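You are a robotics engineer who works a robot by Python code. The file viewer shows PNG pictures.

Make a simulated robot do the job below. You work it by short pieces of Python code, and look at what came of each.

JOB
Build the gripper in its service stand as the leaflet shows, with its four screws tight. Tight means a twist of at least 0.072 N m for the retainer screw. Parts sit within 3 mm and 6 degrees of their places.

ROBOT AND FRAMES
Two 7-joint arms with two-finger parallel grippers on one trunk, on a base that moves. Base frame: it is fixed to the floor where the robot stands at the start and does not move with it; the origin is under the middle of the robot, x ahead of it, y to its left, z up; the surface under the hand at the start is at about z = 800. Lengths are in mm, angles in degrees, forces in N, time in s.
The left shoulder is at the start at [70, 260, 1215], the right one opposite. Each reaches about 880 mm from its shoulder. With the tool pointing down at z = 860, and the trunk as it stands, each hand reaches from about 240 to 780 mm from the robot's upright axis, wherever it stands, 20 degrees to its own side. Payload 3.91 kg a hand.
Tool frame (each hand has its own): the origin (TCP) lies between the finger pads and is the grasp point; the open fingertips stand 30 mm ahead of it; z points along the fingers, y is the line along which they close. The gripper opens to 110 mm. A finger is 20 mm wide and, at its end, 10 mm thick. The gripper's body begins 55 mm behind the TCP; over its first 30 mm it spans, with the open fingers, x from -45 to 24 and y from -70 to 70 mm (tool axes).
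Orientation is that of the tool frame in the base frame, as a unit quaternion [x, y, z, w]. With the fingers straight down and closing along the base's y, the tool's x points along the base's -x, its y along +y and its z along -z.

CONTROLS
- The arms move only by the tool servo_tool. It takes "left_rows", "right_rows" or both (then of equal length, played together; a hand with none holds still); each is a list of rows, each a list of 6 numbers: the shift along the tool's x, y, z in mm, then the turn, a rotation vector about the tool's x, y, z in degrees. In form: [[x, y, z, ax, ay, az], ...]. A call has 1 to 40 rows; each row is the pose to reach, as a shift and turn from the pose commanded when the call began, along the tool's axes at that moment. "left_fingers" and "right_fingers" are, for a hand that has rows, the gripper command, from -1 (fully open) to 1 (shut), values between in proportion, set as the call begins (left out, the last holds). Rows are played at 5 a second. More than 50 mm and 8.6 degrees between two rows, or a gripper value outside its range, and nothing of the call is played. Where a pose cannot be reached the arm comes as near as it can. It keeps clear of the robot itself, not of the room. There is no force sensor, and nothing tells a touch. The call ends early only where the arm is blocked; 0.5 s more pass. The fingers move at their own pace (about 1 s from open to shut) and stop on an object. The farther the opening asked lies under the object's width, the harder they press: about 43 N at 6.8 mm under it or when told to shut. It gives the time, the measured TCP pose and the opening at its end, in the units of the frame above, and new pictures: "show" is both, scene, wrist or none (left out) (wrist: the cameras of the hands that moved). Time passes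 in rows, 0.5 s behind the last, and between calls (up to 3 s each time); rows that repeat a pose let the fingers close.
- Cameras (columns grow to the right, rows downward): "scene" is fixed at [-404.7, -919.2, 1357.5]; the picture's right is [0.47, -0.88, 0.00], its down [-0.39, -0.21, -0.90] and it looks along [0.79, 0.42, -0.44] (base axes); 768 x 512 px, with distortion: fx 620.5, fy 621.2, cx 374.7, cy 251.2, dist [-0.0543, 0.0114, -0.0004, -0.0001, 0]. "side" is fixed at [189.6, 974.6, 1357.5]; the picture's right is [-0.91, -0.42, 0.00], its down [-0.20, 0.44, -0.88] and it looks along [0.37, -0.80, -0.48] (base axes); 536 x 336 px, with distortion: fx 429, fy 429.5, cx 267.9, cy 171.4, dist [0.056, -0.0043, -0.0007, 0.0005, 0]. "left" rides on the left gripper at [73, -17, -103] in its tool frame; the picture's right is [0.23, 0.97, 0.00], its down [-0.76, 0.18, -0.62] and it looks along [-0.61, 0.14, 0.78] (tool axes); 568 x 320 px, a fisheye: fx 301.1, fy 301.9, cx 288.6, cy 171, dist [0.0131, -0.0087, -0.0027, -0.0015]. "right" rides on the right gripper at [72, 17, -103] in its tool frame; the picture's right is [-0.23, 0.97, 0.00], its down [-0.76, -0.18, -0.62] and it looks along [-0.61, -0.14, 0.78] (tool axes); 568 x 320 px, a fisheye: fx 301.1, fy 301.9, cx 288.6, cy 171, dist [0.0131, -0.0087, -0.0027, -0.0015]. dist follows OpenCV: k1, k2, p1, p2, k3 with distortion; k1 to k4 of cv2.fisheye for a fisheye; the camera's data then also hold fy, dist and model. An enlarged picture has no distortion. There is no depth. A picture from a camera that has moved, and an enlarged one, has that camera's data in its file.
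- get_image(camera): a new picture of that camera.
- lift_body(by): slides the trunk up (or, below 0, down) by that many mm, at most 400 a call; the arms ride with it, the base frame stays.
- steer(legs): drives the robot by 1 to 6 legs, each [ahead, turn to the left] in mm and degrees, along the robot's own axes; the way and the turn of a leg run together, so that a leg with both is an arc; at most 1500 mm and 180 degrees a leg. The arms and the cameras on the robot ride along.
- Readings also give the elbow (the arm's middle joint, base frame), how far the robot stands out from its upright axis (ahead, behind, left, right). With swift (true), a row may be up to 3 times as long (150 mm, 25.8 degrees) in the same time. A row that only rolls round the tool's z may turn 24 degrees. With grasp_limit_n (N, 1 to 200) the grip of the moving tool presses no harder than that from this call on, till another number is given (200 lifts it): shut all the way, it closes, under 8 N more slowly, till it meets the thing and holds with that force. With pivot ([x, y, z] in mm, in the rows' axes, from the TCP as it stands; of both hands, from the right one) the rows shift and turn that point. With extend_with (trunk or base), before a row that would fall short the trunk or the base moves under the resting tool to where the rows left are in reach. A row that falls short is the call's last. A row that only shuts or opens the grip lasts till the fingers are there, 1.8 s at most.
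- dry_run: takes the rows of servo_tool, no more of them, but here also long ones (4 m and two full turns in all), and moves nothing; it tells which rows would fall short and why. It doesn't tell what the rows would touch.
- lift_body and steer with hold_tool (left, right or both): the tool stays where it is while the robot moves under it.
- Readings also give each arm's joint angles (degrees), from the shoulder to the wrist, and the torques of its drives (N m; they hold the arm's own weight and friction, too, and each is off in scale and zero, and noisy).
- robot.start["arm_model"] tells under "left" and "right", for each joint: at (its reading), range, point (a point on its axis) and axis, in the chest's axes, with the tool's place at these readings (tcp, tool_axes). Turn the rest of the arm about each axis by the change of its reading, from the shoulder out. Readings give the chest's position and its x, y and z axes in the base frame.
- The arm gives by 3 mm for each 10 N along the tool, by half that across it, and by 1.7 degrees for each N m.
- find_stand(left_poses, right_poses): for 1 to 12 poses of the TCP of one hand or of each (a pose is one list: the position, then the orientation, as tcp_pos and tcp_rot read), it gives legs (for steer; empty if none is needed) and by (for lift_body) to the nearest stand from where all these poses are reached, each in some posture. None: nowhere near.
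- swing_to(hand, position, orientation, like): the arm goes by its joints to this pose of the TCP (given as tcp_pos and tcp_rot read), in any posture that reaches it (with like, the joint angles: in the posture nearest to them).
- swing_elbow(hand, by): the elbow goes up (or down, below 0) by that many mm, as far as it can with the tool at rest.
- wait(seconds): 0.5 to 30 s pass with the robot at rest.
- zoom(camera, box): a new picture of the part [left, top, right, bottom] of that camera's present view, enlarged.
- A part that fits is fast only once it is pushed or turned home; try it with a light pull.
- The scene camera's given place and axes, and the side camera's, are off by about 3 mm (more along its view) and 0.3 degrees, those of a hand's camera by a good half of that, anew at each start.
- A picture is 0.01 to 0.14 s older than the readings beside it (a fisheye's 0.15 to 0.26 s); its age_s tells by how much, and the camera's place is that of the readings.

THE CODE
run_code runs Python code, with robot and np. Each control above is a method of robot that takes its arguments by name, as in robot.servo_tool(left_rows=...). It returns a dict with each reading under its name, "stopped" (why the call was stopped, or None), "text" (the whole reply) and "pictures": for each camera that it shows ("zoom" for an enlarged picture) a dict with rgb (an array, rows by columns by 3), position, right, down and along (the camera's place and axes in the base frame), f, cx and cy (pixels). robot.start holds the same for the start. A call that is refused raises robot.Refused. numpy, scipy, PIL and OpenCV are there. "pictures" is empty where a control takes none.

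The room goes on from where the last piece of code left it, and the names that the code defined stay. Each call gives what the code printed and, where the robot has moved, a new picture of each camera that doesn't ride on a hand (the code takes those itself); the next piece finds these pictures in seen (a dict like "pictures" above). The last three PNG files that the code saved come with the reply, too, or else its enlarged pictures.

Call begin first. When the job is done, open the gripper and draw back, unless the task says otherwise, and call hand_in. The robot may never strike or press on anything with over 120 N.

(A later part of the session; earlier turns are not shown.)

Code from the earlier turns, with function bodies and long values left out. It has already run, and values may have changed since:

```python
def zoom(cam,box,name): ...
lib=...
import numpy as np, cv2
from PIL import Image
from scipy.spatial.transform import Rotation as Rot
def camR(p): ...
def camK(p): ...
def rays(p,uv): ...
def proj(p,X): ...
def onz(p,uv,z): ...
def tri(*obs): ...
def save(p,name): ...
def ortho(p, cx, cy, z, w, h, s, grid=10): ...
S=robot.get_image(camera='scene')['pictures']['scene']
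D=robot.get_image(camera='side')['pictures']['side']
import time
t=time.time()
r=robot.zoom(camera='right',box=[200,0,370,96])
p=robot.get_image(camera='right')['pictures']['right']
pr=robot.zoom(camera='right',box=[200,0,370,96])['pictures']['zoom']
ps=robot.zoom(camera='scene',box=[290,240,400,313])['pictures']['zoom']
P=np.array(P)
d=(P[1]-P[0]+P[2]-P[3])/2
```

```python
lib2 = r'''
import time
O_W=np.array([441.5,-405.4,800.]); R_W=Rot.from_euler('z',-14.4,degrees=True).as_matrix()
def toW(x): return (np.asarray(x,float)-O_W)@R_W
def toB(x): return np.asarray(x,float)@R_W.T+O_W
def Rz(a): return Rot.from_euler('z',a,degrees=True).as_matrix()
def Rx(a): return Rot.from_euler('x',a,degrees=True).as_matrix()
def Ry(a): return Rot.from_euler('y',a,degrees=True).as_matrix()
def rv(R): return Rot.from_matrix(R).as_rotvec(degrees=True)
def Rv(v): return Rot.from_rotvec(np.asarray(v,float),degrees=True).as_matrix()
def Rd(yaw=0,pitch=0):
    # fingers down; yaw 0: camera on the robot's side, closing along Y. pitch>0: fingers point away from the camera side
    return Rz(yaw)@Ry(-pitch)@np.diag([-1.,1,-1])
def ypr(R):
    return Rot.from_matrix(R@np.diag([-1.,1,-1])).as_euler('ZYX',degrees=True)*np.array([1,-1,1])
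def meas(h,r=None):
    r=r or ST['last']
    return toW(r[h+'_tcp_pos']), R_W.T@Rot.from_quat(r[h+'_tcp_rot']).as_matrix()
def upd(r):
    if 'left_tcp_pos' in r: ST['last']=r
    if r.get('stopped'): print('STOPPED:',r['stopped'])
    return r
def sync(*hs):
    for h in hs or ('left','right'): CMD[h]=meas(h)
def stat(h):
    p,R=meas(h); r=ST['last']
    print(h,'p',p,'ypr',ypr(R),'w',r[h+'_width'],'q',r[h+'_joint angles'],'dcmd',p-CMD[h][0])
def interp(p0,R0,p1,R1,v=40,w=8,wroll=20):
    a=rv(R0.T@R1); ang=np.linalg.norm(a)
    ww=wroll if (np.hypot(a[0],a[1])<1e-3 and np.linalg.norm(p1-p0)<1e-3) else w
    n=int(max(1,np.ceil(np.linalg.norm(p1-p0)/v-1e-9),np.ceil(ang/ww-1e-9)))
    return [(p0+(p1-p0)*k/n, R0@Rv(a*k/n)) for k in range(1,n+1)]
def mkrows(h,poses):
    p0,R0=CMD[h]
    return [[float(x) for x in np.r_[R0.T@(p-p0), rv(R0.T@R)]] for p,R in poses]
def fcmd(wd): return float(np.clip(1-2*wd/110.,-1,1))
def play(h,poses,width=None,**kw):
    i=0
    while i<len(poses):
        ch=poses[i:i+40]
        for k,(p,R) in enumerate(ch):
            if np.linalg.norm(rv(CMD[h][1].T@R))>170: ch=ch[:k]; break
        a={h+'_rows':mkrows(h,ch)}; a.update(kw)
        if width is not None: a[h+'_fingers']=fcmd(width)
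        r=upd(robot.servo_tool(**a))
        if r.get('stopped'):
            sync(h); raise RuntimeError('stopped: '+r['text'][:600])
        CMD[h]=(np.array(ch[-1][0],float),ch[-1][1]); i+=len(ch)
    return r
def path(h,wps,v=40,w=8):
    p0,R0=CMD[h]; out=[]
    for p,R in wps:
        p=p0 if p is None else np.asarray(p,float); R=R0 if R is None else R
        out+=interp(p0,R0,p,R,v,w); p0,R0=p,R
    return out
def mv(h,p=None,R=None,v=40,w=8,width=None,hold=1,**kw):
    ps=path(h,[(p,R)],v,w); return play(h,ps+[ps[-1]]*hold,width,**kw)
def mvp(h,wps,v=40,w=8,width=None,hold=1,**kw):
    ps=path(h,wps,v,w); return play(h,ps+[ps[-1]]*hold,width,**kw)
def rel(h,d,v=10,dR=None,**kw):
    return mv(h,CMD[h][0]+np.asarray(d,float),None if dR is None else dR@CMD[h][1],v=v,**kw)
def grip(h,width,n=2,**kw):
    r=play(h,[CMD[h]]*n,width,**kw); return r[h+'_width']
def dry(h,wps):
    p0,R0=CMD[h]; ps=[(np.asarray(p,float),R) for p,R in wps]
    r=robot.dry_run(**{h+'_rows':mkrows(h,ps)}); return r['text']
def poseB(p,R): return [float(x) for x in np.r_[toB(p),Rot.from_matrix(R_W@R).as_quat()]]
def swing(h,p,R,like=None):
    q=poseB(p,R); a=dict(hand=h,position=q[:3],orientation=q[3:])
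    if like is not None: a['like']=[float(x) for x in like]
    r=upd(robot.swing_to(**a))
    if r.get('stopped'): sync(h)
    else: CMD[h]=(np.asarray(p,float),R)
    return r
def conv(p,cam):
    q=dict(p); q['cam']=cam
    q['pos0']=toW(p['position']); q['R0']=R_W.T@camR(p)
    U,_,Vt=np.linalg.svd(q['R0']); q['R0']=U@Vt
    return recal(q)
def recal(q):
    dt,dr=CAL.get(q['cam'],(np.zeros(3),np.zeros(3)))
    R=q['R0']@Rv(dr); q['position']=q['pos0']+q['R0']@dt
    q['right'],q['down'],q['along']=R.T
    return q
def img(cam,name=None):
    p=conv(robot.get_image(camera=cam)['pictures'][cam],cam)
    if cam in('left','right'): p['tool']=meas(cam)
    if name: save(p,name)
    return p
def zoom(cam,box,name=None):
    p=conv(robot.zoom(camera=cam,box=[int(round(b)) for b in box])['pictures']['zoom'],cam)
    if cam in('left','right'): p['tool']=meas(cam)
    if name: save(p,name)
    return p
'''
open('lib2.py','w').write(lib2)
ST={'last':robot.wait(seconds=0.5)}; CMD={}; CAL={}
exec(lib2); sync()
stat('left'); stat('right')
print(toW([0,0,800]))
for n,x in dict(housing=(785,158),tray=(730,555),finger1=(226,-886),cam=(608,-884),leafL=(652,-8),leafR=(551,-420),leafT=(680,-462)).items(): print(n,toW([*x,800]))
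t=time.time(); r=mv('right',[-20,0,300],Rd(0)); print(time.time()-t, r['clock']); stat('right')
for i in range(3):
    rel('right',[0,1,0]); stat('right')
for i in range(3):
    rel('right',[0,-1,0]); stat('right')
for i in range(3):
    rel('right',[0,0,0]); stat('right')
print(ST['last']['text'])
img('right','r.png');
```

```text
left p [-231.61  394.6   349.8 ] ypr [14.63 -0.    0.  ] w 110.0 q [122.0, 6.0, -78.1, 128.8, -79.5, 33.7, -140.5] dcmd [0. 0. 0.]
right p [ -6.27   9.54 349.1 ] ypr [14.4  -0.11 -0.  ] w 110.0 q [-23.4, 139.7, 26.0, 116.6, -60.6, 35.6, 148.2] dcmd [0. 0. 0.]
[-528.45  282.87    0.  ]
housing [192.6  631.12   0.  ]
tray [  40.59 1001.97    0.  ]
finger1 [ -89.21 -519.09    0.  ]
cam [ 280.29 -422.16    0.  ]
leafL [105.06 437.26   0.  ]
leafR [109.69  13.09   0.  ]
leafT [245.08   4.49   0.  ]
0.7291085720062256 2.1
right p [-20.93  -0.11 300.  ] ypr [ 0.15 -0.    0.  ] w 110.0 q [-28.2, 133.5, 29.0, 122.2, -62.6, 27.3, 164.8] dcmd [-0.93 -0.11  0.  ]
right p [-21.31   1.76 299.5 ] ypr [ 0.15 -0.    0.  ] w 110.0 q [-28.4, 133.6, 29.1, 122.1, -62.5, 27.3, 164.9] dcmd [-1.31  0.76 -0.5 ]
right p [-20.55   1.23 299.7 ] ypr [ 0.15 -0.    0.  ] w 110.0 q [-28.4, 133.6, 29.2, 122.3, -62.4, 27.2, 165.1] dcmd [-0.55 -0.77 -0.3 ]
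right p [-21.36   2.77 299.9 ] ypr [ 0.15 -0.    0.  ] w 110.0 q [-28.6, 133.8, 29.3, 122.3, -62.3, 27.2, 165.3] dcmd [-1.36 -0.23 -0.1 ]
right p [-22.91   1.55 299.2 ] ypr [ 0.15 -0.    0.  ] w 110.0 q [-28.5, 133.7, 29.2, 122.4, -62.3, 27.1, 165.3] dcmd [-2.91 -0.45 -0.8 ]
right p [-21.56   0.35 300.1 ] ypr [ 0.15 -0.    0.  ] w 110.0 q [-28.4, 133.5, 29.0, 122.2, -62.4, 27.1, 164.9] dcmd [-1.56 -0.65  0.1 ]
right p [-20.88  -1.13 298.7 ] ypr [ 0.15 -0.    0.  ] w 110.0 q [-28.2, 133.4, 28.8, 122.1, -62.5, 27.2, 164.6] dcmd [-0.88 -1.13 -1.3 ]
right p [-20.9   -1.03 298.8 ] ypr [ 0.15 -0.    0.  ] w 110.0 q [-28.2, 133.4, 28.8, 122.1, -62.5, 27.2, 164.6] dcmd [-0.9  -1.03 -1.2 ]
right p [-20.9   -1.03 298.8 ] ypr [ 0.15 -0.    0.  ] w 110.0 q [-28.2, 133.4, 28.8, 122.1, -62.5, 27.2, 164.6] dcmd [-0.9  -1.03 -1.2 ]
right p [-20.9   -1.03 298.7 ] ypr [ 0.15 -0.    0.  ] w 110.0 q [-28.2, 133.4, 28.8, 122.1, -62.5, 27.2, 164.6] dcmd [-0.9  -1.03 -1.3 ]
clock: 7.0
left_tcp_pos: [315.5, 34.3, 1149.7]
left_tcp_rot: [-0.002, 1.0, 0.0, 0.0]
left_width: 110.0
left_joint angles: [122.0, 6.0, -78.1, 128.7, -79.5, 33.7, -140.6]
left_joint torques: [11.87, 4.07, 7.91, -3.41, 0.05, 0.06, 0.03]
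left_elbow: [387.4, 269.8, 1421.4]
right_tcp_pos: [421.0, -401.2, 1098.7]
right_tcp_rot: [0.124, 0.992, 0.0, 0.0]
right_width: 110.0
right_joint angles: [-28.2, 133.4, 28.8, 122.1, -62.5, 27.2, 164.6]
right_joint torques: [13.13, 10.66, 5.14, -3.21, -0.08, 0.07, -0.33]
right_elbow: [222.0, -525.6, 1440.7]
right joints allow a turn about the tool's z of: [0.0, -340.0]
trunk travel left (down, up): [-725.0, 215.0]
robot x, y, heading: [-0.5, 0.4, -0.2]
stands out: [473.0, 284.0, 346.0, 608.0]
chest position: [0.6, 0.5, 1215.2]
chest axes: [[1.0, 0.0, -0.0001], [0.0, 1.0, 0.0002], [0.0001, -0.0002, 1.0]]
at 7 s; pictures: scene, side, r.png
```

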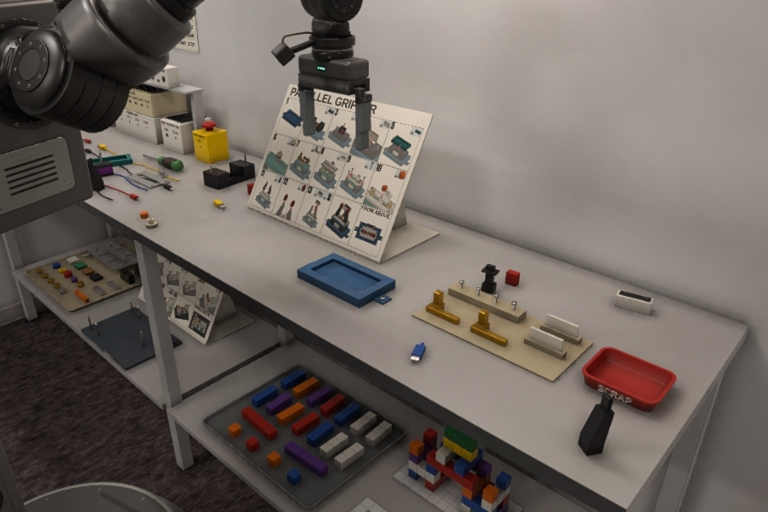

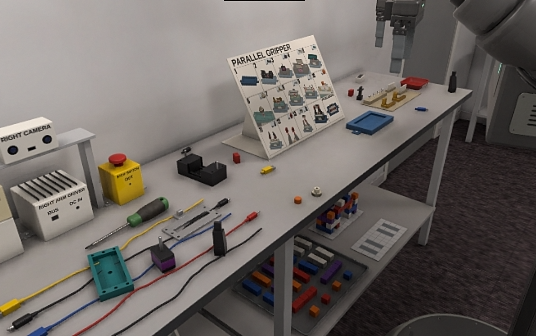

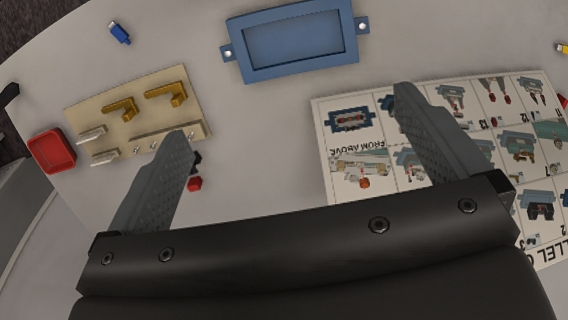

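```python
lib3 = r'''
from scipy.optimize import least_squares
from scipy.ndimage import map_coordinates, gaussian_filter
MOUNT={'right':(np.array([72.,17,-103]),np.array([[-0.2276,0.9737,0],[-0.761,-0.178,-0.624],[-0.607,-0.142,0.782]]).T),
       'left':(np.array([73.,-17,-103]),np.array([[0.2276,0.9737,0],[-0.761,0.178,-0.624],[-0.607,0.142,0.782]]).T)} if 'MOUNT' not in globals() else MOUNT
FISH=dict(f=301.1,fy=301.9,cx=288.6,cy=171.,dist=np.array([0.0131,-0.0087,-0.0027,-0.0015]),model='fisheye')
def vcam(cam,pose=None):
    if cam in FIX: return recal(dict(FIX[cam]))
    p,R=pose or meas(cam); t,Rc=MOUNT[cam]
    return recal(dict(FISH,cam=cam,pos0=p+R@t,R0=R@Rc))
def look(cam,X,half,name=None):
    c=vcam(cam); X=np.asarray(X,float); uv=proj(c,X)[0]; d=np.linalg.norm(X-c['position']); s=half/d*c['f']
    Wd,Hd={'scene':(768,512),'side':(536,336)}.get(cam,(568,320))
    sx=s*(Wd/Hd if cam in FIX else 1)
    if not(0<=uv[0]<Wd and 0<=uv[1]<Hd): print('look: outside',uv)
    u=np.clip(uv[0],sx,Wd-sx); v=np.clip(uv[1],s,Hd-s)
    return zoom(cam,[max(0,u-sx),max(0,v-s),min(Wd,u+sx),min(Hd,v+s)],name)
def draw(p,segs,col=(0,255,0),im=None,pts=None):
    im=(p['rgb'] if im is None else im).copy()
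    for a,b in segs:
        q=proj(p,np.linspace(a,b,8 if 'dist' in p else 2))
        if np.abs(q).max()<5000: cv2.polylines(im,[(q*16).astype(np.int32)],False,col,1,cv2.LINE_AA,4)
    if pts is not None:
        for q in proj(p,pts):
            if np.abs(q).max()<5000: cv2.circle(im,tuple((q*16).astype(int)),40,(255,0,255),1,cv2.LINE_AA,4)
    return im
def rect(sx,sy,z,cx=0,cy=0):
    c=np.array([[cx-sx/2,cy-sy/2,z],[cx+sx/2,cy-sy/2,z],[cx+sx/2,cy+sy/2,z],[cx-sx/2,cy+sy/2,z]],float)
    return [(c[i],c[(i+1)%4]) for i in range(4)]
def circ(r,z,cx=0,cy=0,n=16):
    a=np.linspace(0,2*np.pi,n+1); c=np.c_[cx+r*np.cos(a),cy+r*np.sin(a),np.full(n+1,z)]
    return [(c[i],c[i+1]) for i in range(n)]
def box(sx,sy,z0,z1,cx=0,cy=0):
    a=rect(sx,sy,z0,cx,cy); b=rect(sx,sy,z1,cx,cy); return a+b+[(a[i][0],b[i][0]) for i in range(4)]
def xf(segs,p,R=np.eye(3)):
    p=np.asarray(p,float); return [(p+R@a,p+R@b) for a,b in segs]
def edges(p,segs,rng=5,n=14,thr=2.0):
    # returns (seg index, t, uv, normal, strength)
    if '_g' not in p: p['_g']=gaussian_filter(p['rgb'].astype(np.float32),(0.8,0.8,0))
    g=p['_g']; H,W=g.shape[:2]; out=[]; s=np.arange(-rng-1,rng+1.01,0.5)
    for i,(a,b) in enumerate(segs):
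        ts=(np.arange(n)+0.5)/n*0.9+0.05; X=a+(b-a)*ts[:,None]; q=proj(p,X); d=proj(p,X+(b-a)*1e-3)-q
        d/=np.linalg.norm(d,axis=1,keepdims=True)+1e-12; nn=np.c_[-d[:,1],d[:,0]]
        for t,qq,dd,m in zip(ts,q,d,nn):
            if not(rng+3<qq[0]<W-rng-3 and rng+3<qq[1]<H-rng-3): continue
            P=qq+s[:,None,None]*m+np.array([-2,-1,0,1,2])[None,:,None]*dd
            v=np.stack([map_coordinates(g[...,c],[P[...,1],P[...,0]],order=1).mean(1) for c in range(3)],1)
            gr=np.linalg.norm(v[2:]-v[:-2],axis=1); k=int(np.argmax(gr))
            if k==0 or k==len(gr)-1 or gr[k]<thr: continue
            o=0.5*(gr[k-1]-gr[k+1])/(gr[k-1]-2*gr[k]+gr[k+1]-1e-9)
            out.append((i,t,qq+m*(s[k+1]+0.5*o),m,gr[k]))
    return out
def eres(p,segs,E):
    if not E: return np.zeros(0)
    X=np.array([segs[i][0]+(segs[i][1]-segs[i][0])*t for i,t,*_ in E])
    return ((proj(p,X)-np.array([e[2] for e in E]))*np.array([e[3] for e in E])).sum(1)
def tile(ims,cols=2,name=None,scale=1):
    ims=[i['rgb'] if isinstance(i,dict) else i for i in ims]
    h=max(i.shape[0] for i in ims); w=max(i.shape[1] for i in ims); rows=-(-len(ims)//cols)
    o=np.zeros((rows*h,cols*w,3),np.uint8)
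    for k,i in enumerate(ims): o[k//cols*h:k//cols*h+i.shape[0],k%cols*w:k%cols*w+i.shape[1]]=i
    if scale!=1: o=cv2.resize(o,None,fx=scale,fy=scale,interpolation=cv2.INTER_AREA)
    if name: save(o,name)
    return o
'''
open('lib3.py','w').write(lib3); exec(lib3)
FIX={}
for c in('scene','side'):
    q=img(c); q.pop('rgb'); FIX[c]=q
VR=[]
def ap(h,p,R): 
    mv(h,p,R,v=30,hold=2); q=look(h,[0,0,20],105); q['cmd']=CMD[h]; stat(h); return q
for p,R in [([0,0,170],Rd(0)),([-20,0,150],Rd(45)),([0,-15,150],Rd(90)),([0,0,170],Rd(135)),([10,0,160],Rd(180))]:
    VR.append(ap('right',p,R))
segs=rect(92,158,20.5)+rect(59,125,20.5)
tile([draw(q,segs) for q in VR],3,'z1.png',0.7);
```

```text
right p [ -1.09  -0.59 170.8 ] ypr [ 0.15 -0.    0.  ] w 110.0 q [-48.2, 132.8, 26.7, 118.9, -51.8, 10.5, 163.9] dcmd [-1.09 -0.59  0.8 ]
right p [-21.09  -1.08 149.9 ] ypr [45.14 -0.14 -0.08] w 110.0 q [-49.0, 133.2, 23.5, 122.8, -48.1, 6.1, 121.3] dcmd [-1.09 -1.08 -0.1 ]
right p [  0.48 -14.74 150.3 ] ypr [90.11 -0.02  0.16] w 110.0 q [-48.7, 133.6, 20.9, 117.6, -46.4, 9.2, 72.0] dcmd [0.48 0.26 0.3 ]
right p [  0.2   -1.19 169.1 ] ypr [135.17   0.01  -0.26] w 110.0 q [-45.3, 137.1, 19.1, 119.3, -44.1, 11.3, 30.2] dcmd [ 0.2  -1.19 -0.9 ]
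right p [  9.57  -1.47 160.1 ] ypr [-179.85    0.23    0.03] w 110.0 q [-47.9, 137.6, 19.7, 116.6, -43.7, 11.6, -15.8] dcmd [-0.43 -1.47  0.1 ]
at 15 s; pictures: scene, side, z1.png
```

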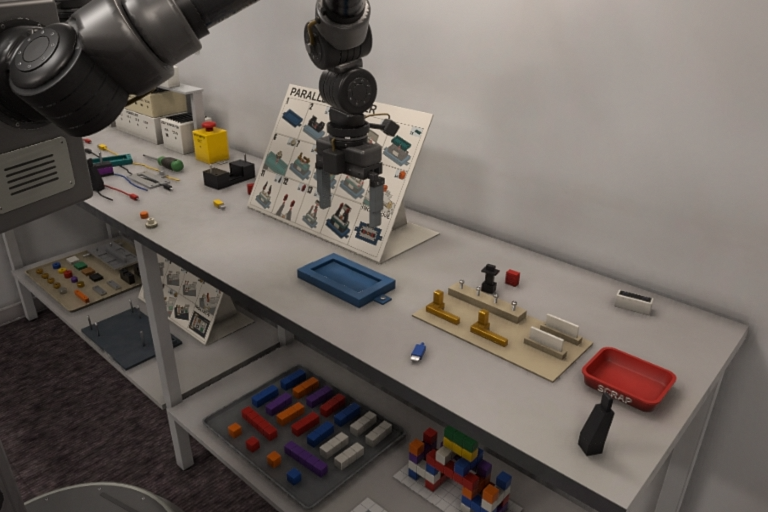

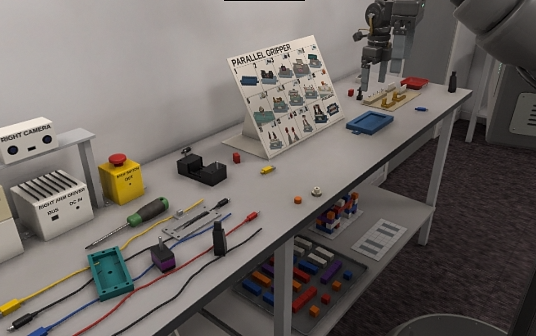

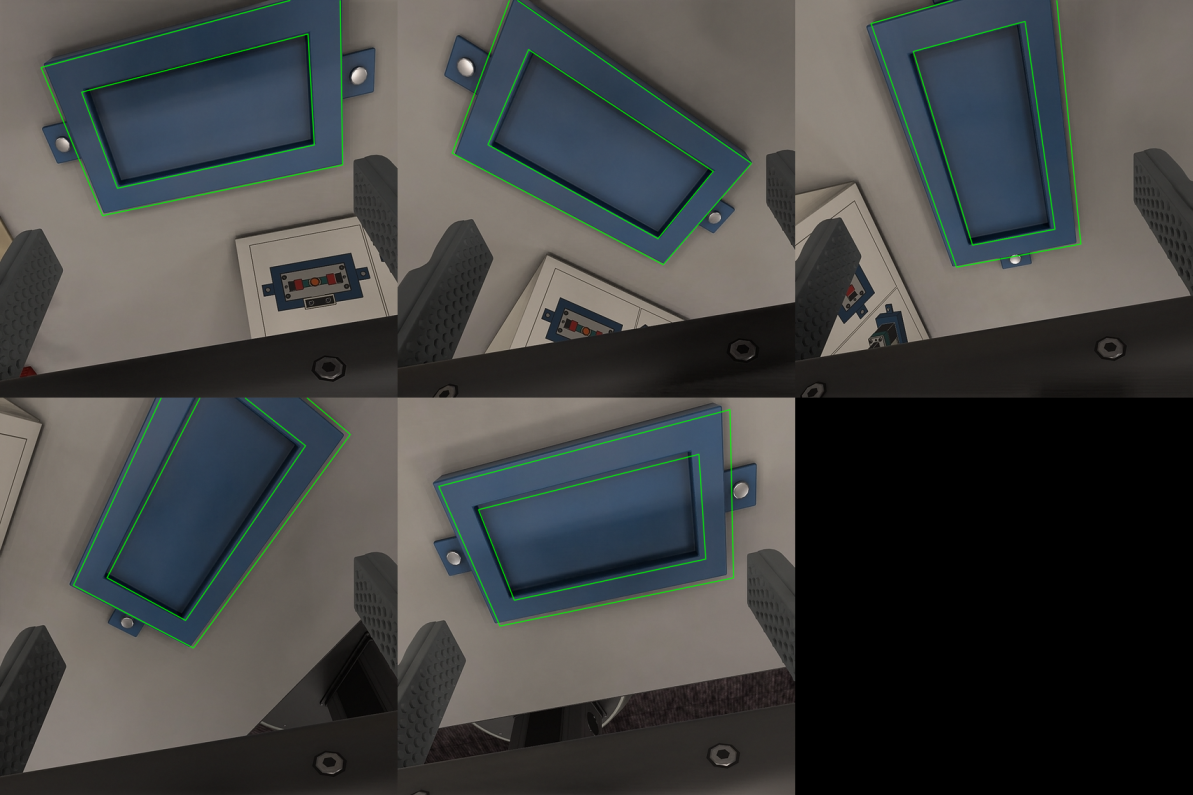

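```python
def aim(X,yaw,pitch,dist,ang=20,side=0):
    # tool pose so that X is seen at 'ang' degrees from the tool axis, at distance dist from camera
    R=Rd(yaw,pitch); d=np.array([-np.sin(np.radians(ang)),0,np.cos(np.radians(ang))])
    loc=np.array([72,side,-103])+d*dist
    return np.asarray(X,float)-R@loc,R
for a in [(225,0,260,22),(270,0,260,24),(270,20,240,22),(180,-20,250,22),(90,-20,260,22),(90,15,240,22),(30,20,240,22),(5,25,230,20),(5,-10,250,22),(5,0,330,25)]:
    p,R=aim([0,0,20],*a); print(a,p)
    VR.append(ap('right',p,R))
tile([draw(q,segs) for q in VR[5:]],4,'z1.png',0.5);
```

```text
(225, 0, 260, 22) [ 17.96  17.96 158.07]
right p [ 17.28  16.72 158.9 ] ypr [-134.75   -0.14   -0.08] w 110.0 q [-50.1, 139.7, 22.0, 115.3, -43.2, 11.8, -59.0] dcmd [-0.67 -1.24  0.83]
(270, 0, 260, 24) [  0.    33.75 154.52]
right p [ -0.74  31.82 153.6 ] ypr [-89.82   0.05   0.25] w 110.0 q [-51.5, 139.4, 25.4, 119.3, -45.2, 8.4, -100.1] dcmd [-0.74 -1.93 -0.92]
(270, 20, 240, 22) [  0.    57.71 126.19]
right p [ -0.47  51.71 131.2 ] ypr [-89.96  16.31   0.01] w 110.0 q [-66.6, 146.8, 44.1, 115.6, -69.3, 4.4, -91.1] dcmd [-0.47 -6.    5.01]
(180, -20, 250, 22) [-23.7    0.   148.43]
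right p [-23.51  -6.96 150.3 ] ypr [178.44 -19.82  -3.86] w 110.0 q [-50.5, 118.6, 31.2, 135.5, -53.8, -21.8, -12.5] dcmd [ 0.2  -6.96  1.87]
(90, -20, 260, 22) [  0.    23.36 158.43]
right p [ -0.43  14.96 163.1 ] ypr [ 89.76 -16.54  -0.16] w 110.0 q [-57.2, 145.1, 34.3, 118.3, -64.2, 7.2, 85.6] dcmd [-0.43 -8.39  4.67]
(90, 15, 240, 22) [ -0.   -48.23 130.82]
right p [ -0.95 -53.   131.  ] ypr [90.2  18.64 -0.22] w 110.0 q [-50.9, 109.9, 29.6, 110.4, -49.5, 15.7, 51.4] dcmd [-0.95 -4.77  0.18]
(30, 20, 240, 22) [-49.97 -28.85 126.19]
right p [-50.74 -33.99 126.4 ] ypr [28.6  21.93  3.47] w 110.0 q [-45.4, 99.0, 28.1, 133.7, -51.7, -16.0, 118.9] dcmd [-0.77 -5.13  0.21]
(5, 25, 230, 20) [-53.65  -4.69 119.71]
right p [-53.15 -10.14 121.7 ] ypr [ 3.45 25.62  4.15] w 110.0 q [-53.4, 115.1, 23.0, 140.8, -43.1, -37.2, 156.8] dcmd [ 0.5  -5.44  1.99]
(5, -10, 250, 22) [  1.04   0.09 150.6 ]
right p [  1.21 -10.32 152.6 ] ypr [ 5.5  -9.61  3.75] w 110.0 q [-52.7, 133.7, 25.6, 109.9, -50.4, 22.6, 152.6] dcmd [  0.17 -10.42   2.  ]
(5, 0, 330, 25) [-67.21  -5.88 216.08]
right p [-67.83 -20.1  218.  ] ypr [4.97 0.4  3.48] w 110.0 q [-31.4, 123.6, 22.5, 133.1, -57.4, 12.4, 161.9] dcmd [ -0.62 -14.22   1.92]
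at 35 s; pictures: scene, side, z1.png
```

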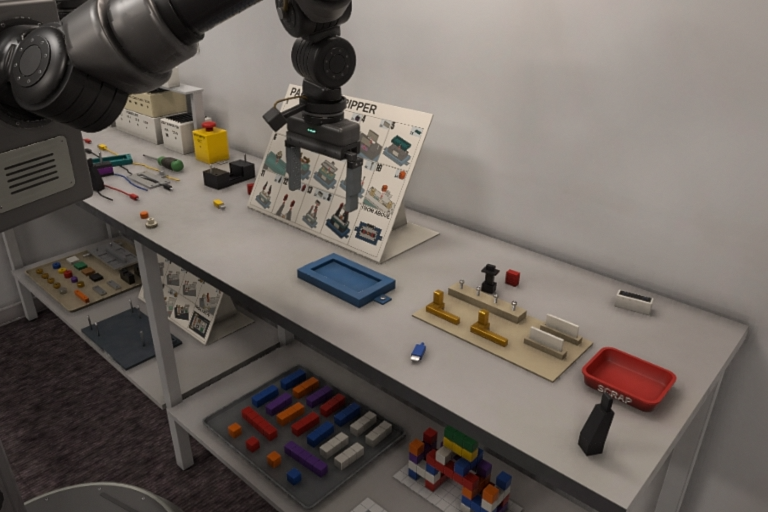

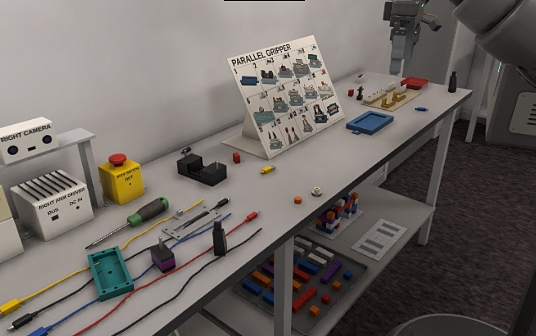

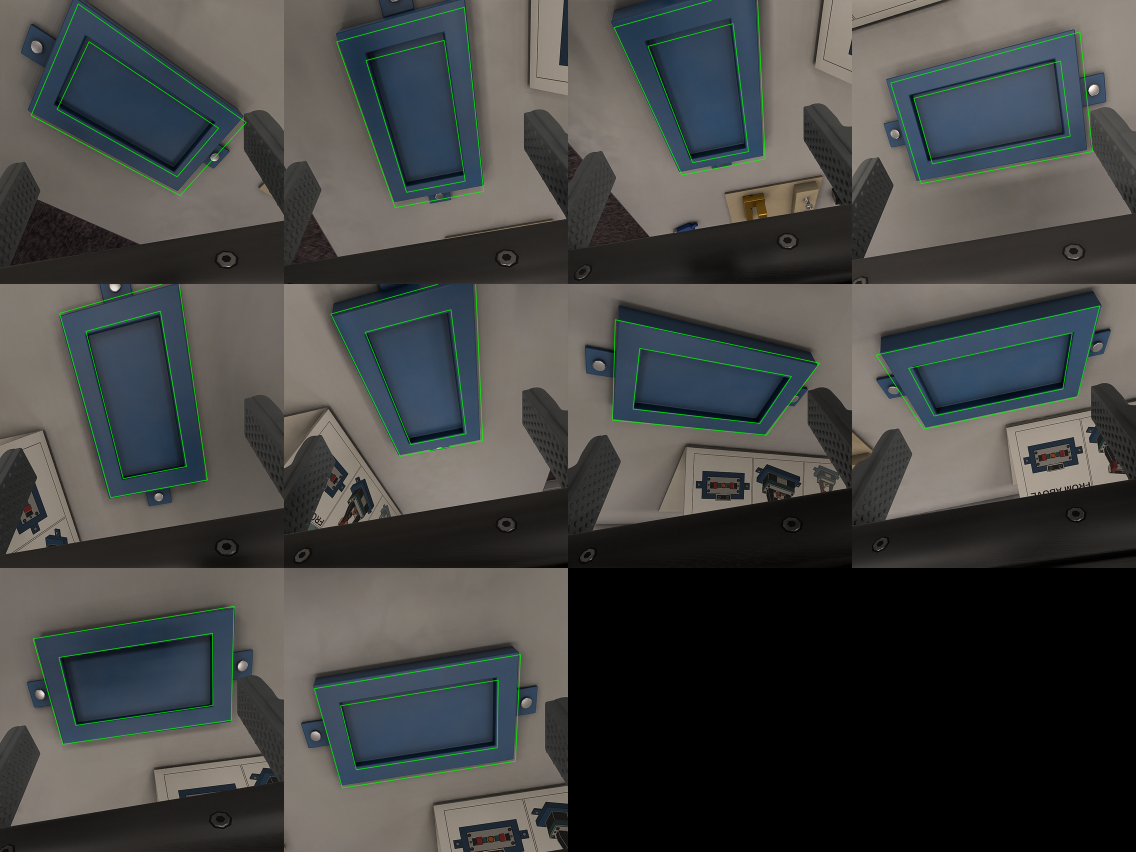

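```python
sync('right')
print(ST['last']['text'])
# nominal mount from picture data
ts=[];Rs=[]
for q in VR:
    p,R=q['tool']; ts.append(R.T@(q['pos0']-p)); Rs.append(R.T@q['R0'])
print(np.mean(ts,0),np.std(ts,0)); Rm=Rot.from_matrix(Rs).mean().as_matrix(); print(Rm.T.round(4).tolist(), np.std([rv(Rm.T@R) for R in Rs],0))
MOUNT['right']=(np.mean(ts,0),Rm)
def standsegs(x,cam):
    # x: cx,cy,yaw,h,ox,oy,ix,iy ; returns unambiguous edges for this camera
    cx,cy,yaw,h,ox,oy,ix,iy=x; S_=xf(rect(ox,oy,h)+rect(ix,iy,h),[cx,cy,0],Rz(yaw)); return S_
def standmask(q):
    S_=standsegs(SX,q); m=[]
    for i,(a,b) in enumerate(S_):
        mid=(a+b)/2; n=np.cross(b-a,[0,0,1]); n/=np.linalg.norm(n)
        if i>=4: n=-n
        vis=n@(q['position']-mid)>0
        d=proj(q,b)[0]-proj(q,a)[0]; d/=np.linalg.norm(d); w=proj(q,mid-[0,0,20 if i<4 else 10])[0]-proj(q,mid)[0]; wpx=abs(w[0]*d[1]-w[1]*d[0])
        m.append((not vis) or wpx>7)
    return m
SX=np.array([0,0,0,20.5,92,158,59,125.])
def withd(q,d,cal=None):
    c={k:v for k,v in q.items()}
    dt,dr=cal if cal is not None else CAL.get(q['cam'],(np.zeros(3),np.zeros(3)))
    R=Rv(d[3:])@q['R0']@Rv(dr); c['position']=q['pos0']+q['R0']@dt+d[:3]; c['right'],c['down'],c['along']=R.T
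    return c
def bundle(V,cam,x0=None,rngs=(14,8,4,3),fixstand=False):
    global SX
    n=len(V); x=np.r_[SX,np.zeros(6),np.zeros(6*n)] if x0 is None else x0
    S0=SX.copy()
    for q in V: q['_g']=gaussian_filter(q['rgb'].astype(np.float32),(0.8,0.8,0))
    for rng in rngs:
        cal=(x[8:11],x[11:14]); EE=[]
        for k,q in enumerate(V):
            c=withd(q,x[14+6*k:20+6*k],cal); m=standmask(c)
            EE.append([e for e in edges(c,standsegs(x[:8],c),rng,16,1.5) if m[e[0]]])
        def f(x):
            cal=(x[8:11],x[11:14]); S_=standsegs(x[:8],None); o=[]
            for k,q in enumerate(V):
                d=x[14+6*k:20+6*k]; r=eres(withd(q,d,cal),S_,EE[k])/0.7
                o+= [np.sign(r)*np.sqrt(np.log1p(r*r)), d[:3]/0.5, d[3:]/0.05]
            o+=[x[8:11]/2,x[11:14]/0.2]
            if fixstand: o.append((x[3:8]-S0[3:8])/0.02)
            return np.concatenate(o)
        s=least_squares(f,x,max_nfev=15); x=s.x
        cal=(x[8:11],x[11:14])
        print(rng,'stand',x[:8],'cal',x[8:14],'med',np.array([np.median(np.abs(eres(withd(q,x[14+6*k:20+6*k],cal),standsegs(x[:8],None),EE[k]))) for k,q in enumerate(V)]))
    print('sd',np.sqrt(np.diag(np.linalg.inv(s.jac.T@s.jac)))[:14])
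    return x
t=time.time(); xR=bundle(VR,'right'); print(time.time()-t); print(xR[14:].reshape(-1,6))
```

```text
clock: 35.0
left_tcp_pos: [314.0, 34.3, 1149.0]
left_tcp_rot: [-0.002, 1.0, 0.0, 0.0]
left_width: 110.0
left_joint angles: [121.9, 6.0, -78.2, 128.9, -79.5, 33.5, -140.5]
left_joint torques: [11.41, 3.29, 7.45, -3.73, -0.01, 0.13, 0.03]
left_elbow: [388.0, 267.4, 1421.2]
right_tcp_pos: [370.8, -408.0, 1018.0]
right_tcp_rot: [0.082, 0.996, 0.03, 0.006]
right_width: 110.0
right_joint angles: [-31.4, 123.6, 22.5, 133.1, -57.4, 12.4, 161.9]
right_joint torques: [11.08, 12.25, 4.98, -1.99, 0.13, 0.16, -0.4]
right_elbow: [209.7, -567.7, 1388.2]
right joints allow a turn about the tool's z of: [10.0, -330.0]
trunk travel left (down, up): [-725.0, 215.0]
robot x, y, heading: [-0.5, 0.4, -0.2]
stands out: [473.0, 284.0, 346.0, 652.0]
chest position: [0.2, -0.3, 1216.2]
chest axes: [[1.0, 0.0, 0.0001], [0.0, 1.0, 0.0002], [-0.0001, -0.0002, 1.0]]
[  72.92   16.87 -103.78] [1.03 0.9  0.91]
[[-0.2274, 0.9738, -0.0], [-0.7614, -0.1778, -0.6235], [-0.6071, -0.1418, 0.7818]] [0.09 0.09 0.06]
14 stand [  1.2    2.54   0.15  19.97  93.4  159.19  60.04 125.83] cal [-0.43  0.94 -2.6  -0.29  0.44 -0.06] med [0.35 0.31 0.24 0.23 0.31 0.26 0.17 0.34 0.4  0.34 0.26 0.48 0.24 0.67 0.68]
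8 stand [  1.22   2.55   0.2   19.99  93.88 159.82  60.31 126.39] cal [-0.29  1.45 -3.6  -0.26  0.42 -0.11] med [0.43 0.32 0.21 0.19 0.29 0.3  0.16 0.32 0.37 0.41 0.29 0.46 0.25 0.55 0.35]
4 stand [  1.18   2.54   0.16  19.94  93.67 159.68  60.25 126.26] cal [-0.31  1.13 -3.4  -0.3   0.42 -0.09] med [0.37 0.28 0.22 0.2  0.38 0.42 0.19 0.32 0.42 0.32 0.3  0.45 0.25 0.55 0.37]
3 stand [  1.17   2.52   0.18  19.96  93.64 159.64  60.23 126.23] cal [-0.37  1.1  -3.4  -0.3   0.44 -0.1 ] med [0.39 0.3  0.21 0.2  0.44 0.42 0.18 0.32 0.42 0.29 0.26 0.43 0.23 0.54 0.38]
sd [0.15 0.15 0.15 0.67 0.46 0.78 0.3  0.63 0.42 0.54 1.16 0.05 0.11 0.11]
108.85101699829102
[[ 0.11  0.2   0.29 -0.   -0.02  0.05]
 [ 0.59 -0.36 -0.08 -0.   -0.02 -0.08]
 [-0.56  1.03 -0.55  0.04  0.04 -0.06]
 [ 0.27  0.68 -0.73  0.01 -0.02 -0.08]
 [ 0.39  0.2   0.32 -0.01 -0.01 -0.05]
 [-0.27  0.24  0.69 -0.01  0.01 -0.05]
 [-0.78 -1.1   0.18 -0.05  0.03 -0.06]
 [ 1.11 -0.17 -0.26  0.04 -0.05  0.04]
 [-0.22 -0.25 -0.31 -0.01 -0.    0.02]
 [ 0.74 -0.92  0.41 -0.05 -0.04  0.  ]
 [ 0.45 -0.82  0.79  0.04 -0.01  0.01]
 [-1.03  0.41 -0.11 -0.07 -0.01  0.13]
 [-0.39 -0.51 -0.1  -0.02 -0.02  0.02]
 [-1.06  0.34 -0.66  0.    0.05  0.06]
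 [ 0.65  1.03  0.13  0.05 -0.03  0.06]]
at 35 s; pictures: none, as the robot has not moved
```

```python
CAL['right']=(xR[8:11].copy(),xR[11:14].copy()); SX=xR[:8].copy()
MOUNT['right']=(np.array([72.6,17.0,-103.4]),Rm)
lib4=r'''
AM=robot.start['arm_model']
def chest(r=None):
    r=r or ST['last']; return toW(r['chest position']), R_W.T@np.array(r['chest axes']).T
def fk(h,q,ch=None,all=False):
    m=AM[h]; R=np.eye(3); t=np.zeros(3); pts=[]; axs=[]
    for i in range(7):
        a=np.array(m['axis'][i]); a/=np.linalg.norm(a); o=np.array(m['point'][i]); pts.append(R@o+t); axs.append(R@a)
        Ri=Rv(a*(q[i]-m['at'][i])); t=t+R@(o-Ri@o); R=R@Ri
    p=R@np.array(m['tcp'])+t; Rt=R@np.array(m['tool_axes']).T
    cp,cR=ch or chest()
    if all: return cp+cR@p,cR@Rt,np.array(pts)@cR.T+cp,np.array(axs)@cR.T
    return cp+cR@p,cR@Rt
def ik(h,p,R,q0,ch=None,mar=3):
    rg=np.array(AM[h]['range']); q=np.clip(np.array(q0,float),rg[:,0]+mar,rg[:,1]-mar)
    for it in range(60):
        pp,RR,pts,axs=fk(h,q,ch,True); e=np.r_[p-pp,np.radians(rv(R@RR.T))*200]
        if np.linalg.norm(e)<0.05: break
        J=np.array([np.r_[np.cross(a,pp-o),a*200] for a,o in zip(axs,pts)]).T
        free=np.ones(7)
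        for _ in range(2):
            Jf=J*free; dq=np.degrees(Jf.T@np.linalg.solve(Jf@Jf.T+25*np.eye(6),e))
            free*=~(((q<=rg[:,0]+mar)&(dq<0))|((q>=rg[:,1]-mar)&(dq>0)))
        dq*=min(1,20/max(np.abs(dq).max(),1e-9)); q=np.clip(q+dq,rg[:,0]+mar,rg[:,1]-mar)
    return q,np.linalg.norm(e)
def iks(h,p,R,ch=None,n=40,show=True):
    rg=np.array(AM[h]['range']); rs=np.random.RandomState(0); out=[]
    for k in range(n):
        q,e=ik(h,np.asarray(p,float),R,rs.uniform(rg[:,0],rg[:,1]),ch)
        if e<0.5:
            m=np.minimum(q-rg[:,0],rg[:,1]-q); out.append((m.min(),q,fk(h,q,ch,True)[2][3]))
    out.sort(key=lambda a:-a[0])
    if show:
        for m,q,el in out[:show if show is not True else 8]: print(round(m),q.round(),el.round())
    return out
def play(h,poses,width=None,chk=True,**kw):
    i=0
    while i<len(poses):
        ch=poses[i:i+40]
        for k,(p,R) in enumerate(ch):
            if np.linalg.norm(rv(CMD[h][1].T@R))>170: ch=ch[:k]; break
        a={h+'_rows':mkrows(h,ch)}; a.update(kw)
        if width is not None: a[h+'_fingers']=fcmd(width)
        r=upd(robot.servo_tool(**a))
        if r.get('stopped'):
            sync(h); raise RuntimeError('stopped: '+r['text'][:900])
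        CMD[h]=(np.array(ch[-1][0],float),ch[-1][1]); i+=len(ch)
        extra=[l for l in r['text'].split('\n') if not l.startswith(('clock','left_','right_','trunk travel','robot x','stands out','chest','left joints allow','right joints allow'))]
        if extra: print('TEXT:',extra)
        p,R=meas(h); ep=np.linalg.norm(p-CMD[h][0]); ea=np.linalg.norm(rv(R.T@CMD[h][1]))
        if chk and (ep>4.5 or ea>1.0):
            print('DEVIATION',p-CMD[h][0],rv(R@CMD[h][1].T),r[h+'_joint angles']); raise RuntimeError('deviation')
    return r
'''
open('lib4.py','w').write(lib4); exec(lib4)
for h in('left','right'):
    p,R=fk(h,ST['last'][h+'_joint angles']); print(p-meas(h)[0],rv(R@meas(h)[1].T))
t=time.time(); iks('right',[0,0,60],Rd(0),show=14); print(time.time()-t)
mv('right',[-60,-20,200],Rd(10)); stat('right')
p,R=meas('right')
a=look('scene',p+[0,0,10],60); b=look('right',p+R@[0,55,15],30); c=look('right',p+R@[0,-55,15],30)
def fingsegs(p,R,w):
    return xf(box(20,10,0,30,0,w/2+5)+box(20,10,0,30,0,-w/2-5),p,R)
save(draw(a,fingsegs(p,R,110)),'z1.png'); tile([draw(b,fingsegs(p,R,110)),draw(c,fingsegs(p,R,110))],2,'z2.png');
```

```text
[0.97 0.83 0.26] [ 0.05 -0.03 -0.16]
[-0.24  0.85  1.11] [0.05 0.   0.02]
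15 [  98.   56. -122.  111.  -64.   -5.  157.] [ -97. -186.  430.]
9 [  85.   59. -102.  110.  -75.   -8.  154.] [-107. -197.  390.]
3 [ 77.  60. -91. 109. -81. -10. 153.] [-113. -200.  368.]
3 [ 110.   50. -144.  112.  -50.   -2.  160.] [ -83. -158.  479.]
3 [  83.  -17.  100.  109.   81.  -10. -167.] [-61. 221. 368.]
3 [  90.  -16.  110.  110.   71.   -7. -169.] [-54. 213. 406.]
3 [-63. 141.  16. 113. -31.   1. 165.] [ -67. -106.  526.]
4.791466474533081
right p [-60.81 -17.68 201.1 ] ypr [ 9.93 -0.12  0.22] w 110.0 q [-37.1, 127.3, 23.2, 131.5, -56.1, 9.4, 158.2] dcmd [-0.81  2.32  1.1 ]
at 36 s; pictures: scene, side, z1.png, z2.png
```

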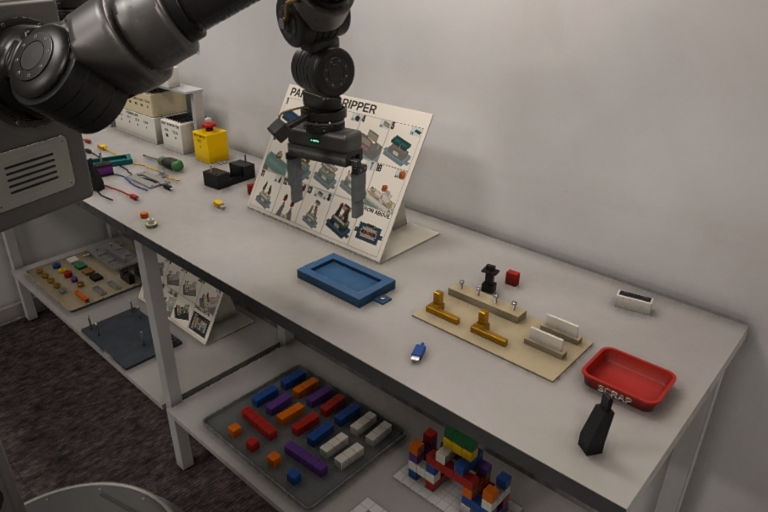

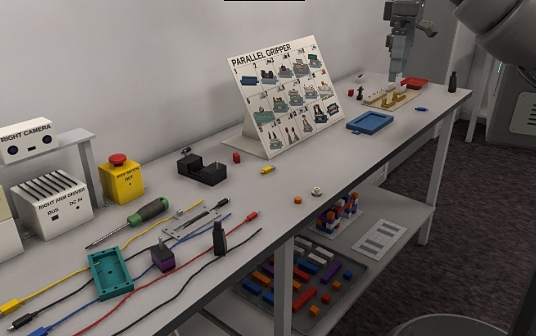

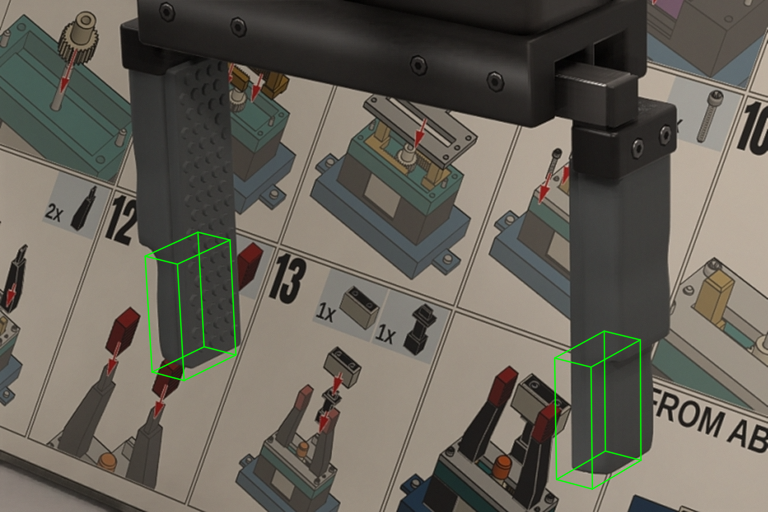

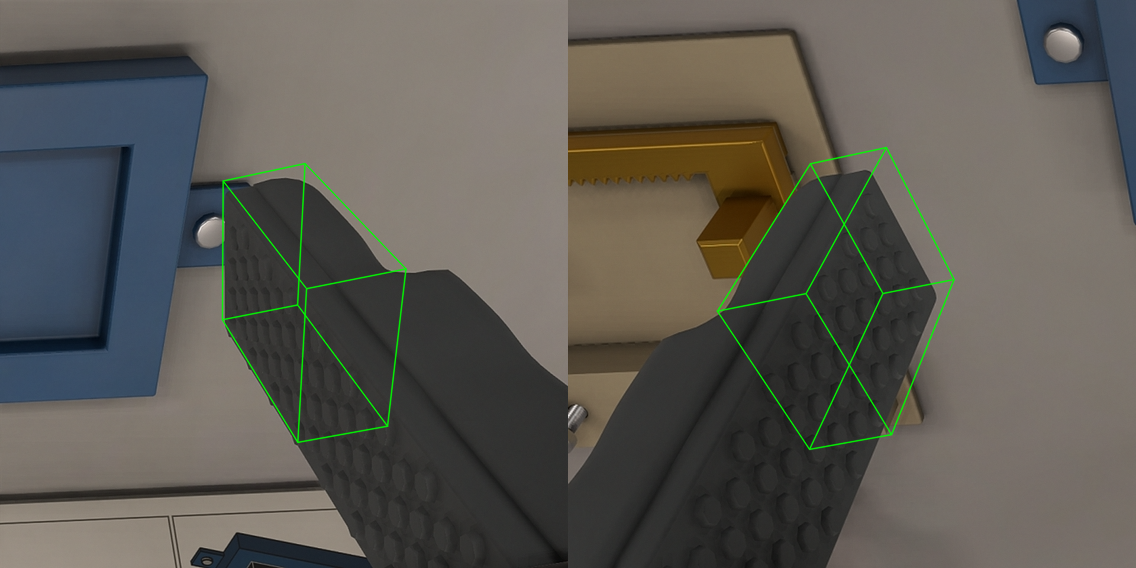

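```python
for k,q in enumerate(VR[:7]):
    c=withd(q,xR[14+6*k:20+6*k],(np.zeros(3),np.zeros(3)))
    Rt=camR(c)@Rm.T; pt=c['position']-Rt@MOUNT['right'][0]
    Rc=q['cmd'][1]
    print(k,'vision-cmd',pt-q['cmd'][0],rv(Rt@Rc.T),' reading-cmd',q['tool'][0]-q['cmd'][0],' camreading-cmd',q['pos0']-q['cmd'][0]-Rc@MOUNT['right'][0],rv(q['R0']@Rm.T@Rc.T))
# repeatability test: fixed look at the stand after small moves
def pnp(q,segs,mask=None,rngs=(8,4,3),prior=(1.0,0.15),n=16,thr=1.5):
    d=np.zeros(6)
    for rng in rngs:
        c=withd(q,d); m=mask(c) if mask else [True]*len(segs)
        E=[e for e in edges(c,segs,rng,n,thr) if m[e[0]]]; q['_g']=c['_g']
        I=np.array([e[0] for e in E]); T=np.array([e[1] for e in E])[:,None]; A=np.array([s[0] for s in segs]); B=np.array([s[1] for s in segs])
        X=A[I]+(B[I]-A[I])*T; U=np.array([e[2] for e in E]); N=np.array([e[3] for e in E])
        def f(d):
            r=((proj(withd(q,d),X)-U)*N).sum(1)/0.7
            return np.r_[np.sign(r)*np.sqrt(np.log1p(r*r)),d[:3]/prior[0],d[3:]/prior[1]]
        d=least_squares(f,d).x
    r=((proj(withd(q,d),X)-U)*N).sum(1)
    return withd(q,d),d,np.median(np.abs(r))
p0,R0=aim([0,0,20],10,0,220,22)
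mv('right',p0,R0)
for dd in [(0,0,0),(0.3,0,0),(0.3,0,0),(-0.3,0,0),(0,0.3,0),(0,0.3,0),(0,-0.3,0),(0,0,-0.3),(0,0,-0.3),(0,0,0.3),(20,0,0),(-20,0,0)]:
    rel('right',dd); q=look('right',[0,0,20],100)
    q['pos0']=CMD['right'][0]+CMD['right'][1]@MOUNT['right'][0]; q['R0']=CMD['right'][1]@Rm
    c,d,e=pnp(q,standsegs(SX,None),standmask,prior=(3,0.005))
    print(dd,d[:3],round(e,2))
```

```text
0 vision-cmd [-0.51 -2.5  -0.07] [-0.03  0.06  0.26]  reading-cmd [-1.09 -0.59  0.8 ]  camreading-cmd [-0.59 -2.96 -0.3 ] [-0.03  0.07  0.21]
1 vision-cmd [-1.01 -2.13  1.07] [-0.1  -0.02  0.26]  reading-cmd [-1.09 -1.08 -0.1 ]  camreading-cmd [-1.46 -1.87  1.2 ] [-0.1  -0.01  0.34]
2 vision-cmd [ 0.13 -1.17  0.06] [0.03 0.13 0.1 ]  reading-cmd [0.48 0.26 0.3 ]  camreading-cmd [ 1.05 -2.29  0.6 ] [-0.    0.09  0.16]
3 vision-cmd [-0.29 -1.1   0.29] [ 0.08 -0.1   0.06]  reading-cmd [ 0.2  -1.19 -0.9 ]  camreading-cmd [-0.68 -1.88  1.  ] [ 0.06 -0.08  0.14]
4 vision-cmd [-0.04 -1.53  0.5 ] [0.02 0.14 0.07]  reading-cmd [-0.43 -1.47  0.1 ]  camreading-cmd [-0.16 -1.69  0.  ] [0.03 0.15 0.12]
5 vision-cmd [-0.12 -1.27  1.05] [ 0.14 -0.08  0.2 ]  reading-cmd [-0.67 -1.24  0.83]  camreading-cmd [-0.13 -1.53  0.53] [ 0.15 -0.09  0.25]
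6 vision-cmd [-0.41 -1.97  0.36] [ 0.01 -0.25  0.1 ]  reading-cmd [-0.74 -1.93 -0.92]  camreading-cmd [-0.21 -0.86  0.28] [ 0.06 -0.27  0.17]
DEVIATION [ 0.29  4.41 -1.48] [ 0.18  0.27 -0.07] [-56.0, 133.3, 26.0, 118.6, -46.8, 4.0, 154.7]
Traceback (most recent call last):
  File "code14", line 22, in <module>
    mv('right',p0,R0)
    ~~^^^^^^^^^^^^^^^
RuntimeError: deviation
at 37 s; pictures: scene, side
```

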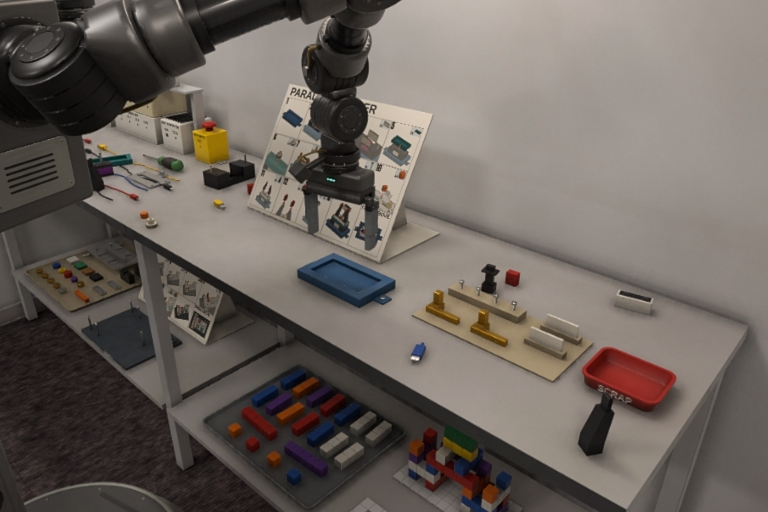

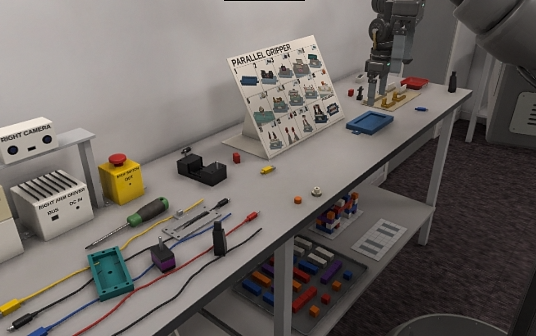

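```python
lib5=r'''
def learn(h,g=0.35):
    p,R=meas(h); p0,R0=CMD[h]; CMD[h]=(p0+g*(p-p0),R0@Rv(g*rv(R0.T@R)))
def mvp(h,wps,v=40,w=8,width=None,hold=1,free=True,**kw):
    ps=path(h,wps,v,w); r=play(h,ps+[ps[-1]]*hold,width,chk=False,**kw)
    if free:
        p,R=meas(h); ep=np.linalg.norm(p-CMD[h][0]); ea=np.linalg.norm(rv(R.T@CMD[h][1]))
        if ep>6 or ea>1.2:
            print('DEVIATION',p-CMD[h][0],rv(R@CMD[h][1].T),r[h+'_joint angles']); raise RuntimeError('deviation')
        learn(h,0.7 if ep>2.5 else 0.35)
    return r
def mv(h,p=None,R=None,**kw): return mvp(h,[(p,R)],**kw)
def go(h,p=None,R=None,n=2,**kw):
    # move and settle onto the pose
    p=CMD[h][0] if p is None else np.asarray(p,float); R=CMD[h][1] if R is None else R
    for i in range(n): r=mv(h,p,R,**kw)
    return mv(h,p,R,free=False)
def rel(h,d,v=10,dR=None,**kw):
    return mv(h,CMD[h][0]+np.asarray(d,float),None if dR is None else dR@CMD[h][1],v=v,free=False,**kw)
def grip(h,width,n=2,**kw):
    r=play(h,[CMD[h]]*n,width,chk=False,**kw); return r[h+'_width']
'''
open('lib5.py','w').write(lib5); exec(lib5)
sync('right'); go('right',p0,R0)
for dd in [(0,0,0),(0.3,0,0),(0.3,0,0),(-0.3,0,0),(0,0.3,0),(0,0.3,0),(0,-0.3,0),(0,0,-0.3),(0,0,-0.3),(0,0,0.3),(20,0,0),(-20,0,0)]:
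    rel('right',dd); q=look('right',[0,0,20],100)
    q['pos0']=CMD['right'][0]+CMD['right'][1]@MOUNT['right'][0]; q['R0']=CMD['right'][1]@Rm
    c,d,e=pnp(q,standsegs(SX,None),standmask,prior=(3,0.005))
    print(dd,d[:3],round(e,2),meas('right')[0]-CMD['right'][0])
save(draw(c,standsegs(SX,None)),'z1.png')
```

```text
(0, 0, 0) [ 0.01 -0.74  2.09] 0.45 [ 0.52 -0.48  1.02]
(0.3, 0, 0) [-0.18 -0.74  2.06] 0.45 [ 0.32 -0.46  1.02]
(0.3, 0, 0) [-0.42 -0.79  2.07] 0.44 [ 0.16 -0.63  0.82]
(-0.3, 0, 0) [ 0.01 -0.96  1.86] 0.45 [ 0.46 -0.63  0.82]
(0, 0.3, 0) [-0.01 -1.24  1.89] 0.44 [ 0.46 -0.93  0.82]
(0, 0.3, 0) [ 0.   -1.53  1.92] 0.45 [ 0.46 -1.23  0.82]
(0, -0.3, 0) [ 0.01 -1.23  1.88] 0.44 [ 0.46 -0.93  0.82]
(0, 0, -0.3) [ 0.01 -1.24  2.2 ] 0.43 [ 0.71 -1.07  0.92]
(0, 0, -0.3) [ 0.15 -1.37  2.28] 0.45 [ 0.61 -1.1   1.22]
(0, 0, 0.3) [ 0.12 -1.36  2.  ] 0.44 [ 0.61 -1.1   0.92]
(20, 0, 0) [-4.38 -2.09  1.12] 0.27 [ 1.13 -0.99 -0.08]
(-20, 0, 0) [ 2.77 -1.48  1.09] 0.32 [ 0.42 -1.56  1.02]
at 45 s; pictures: scene, side, z1.png
```

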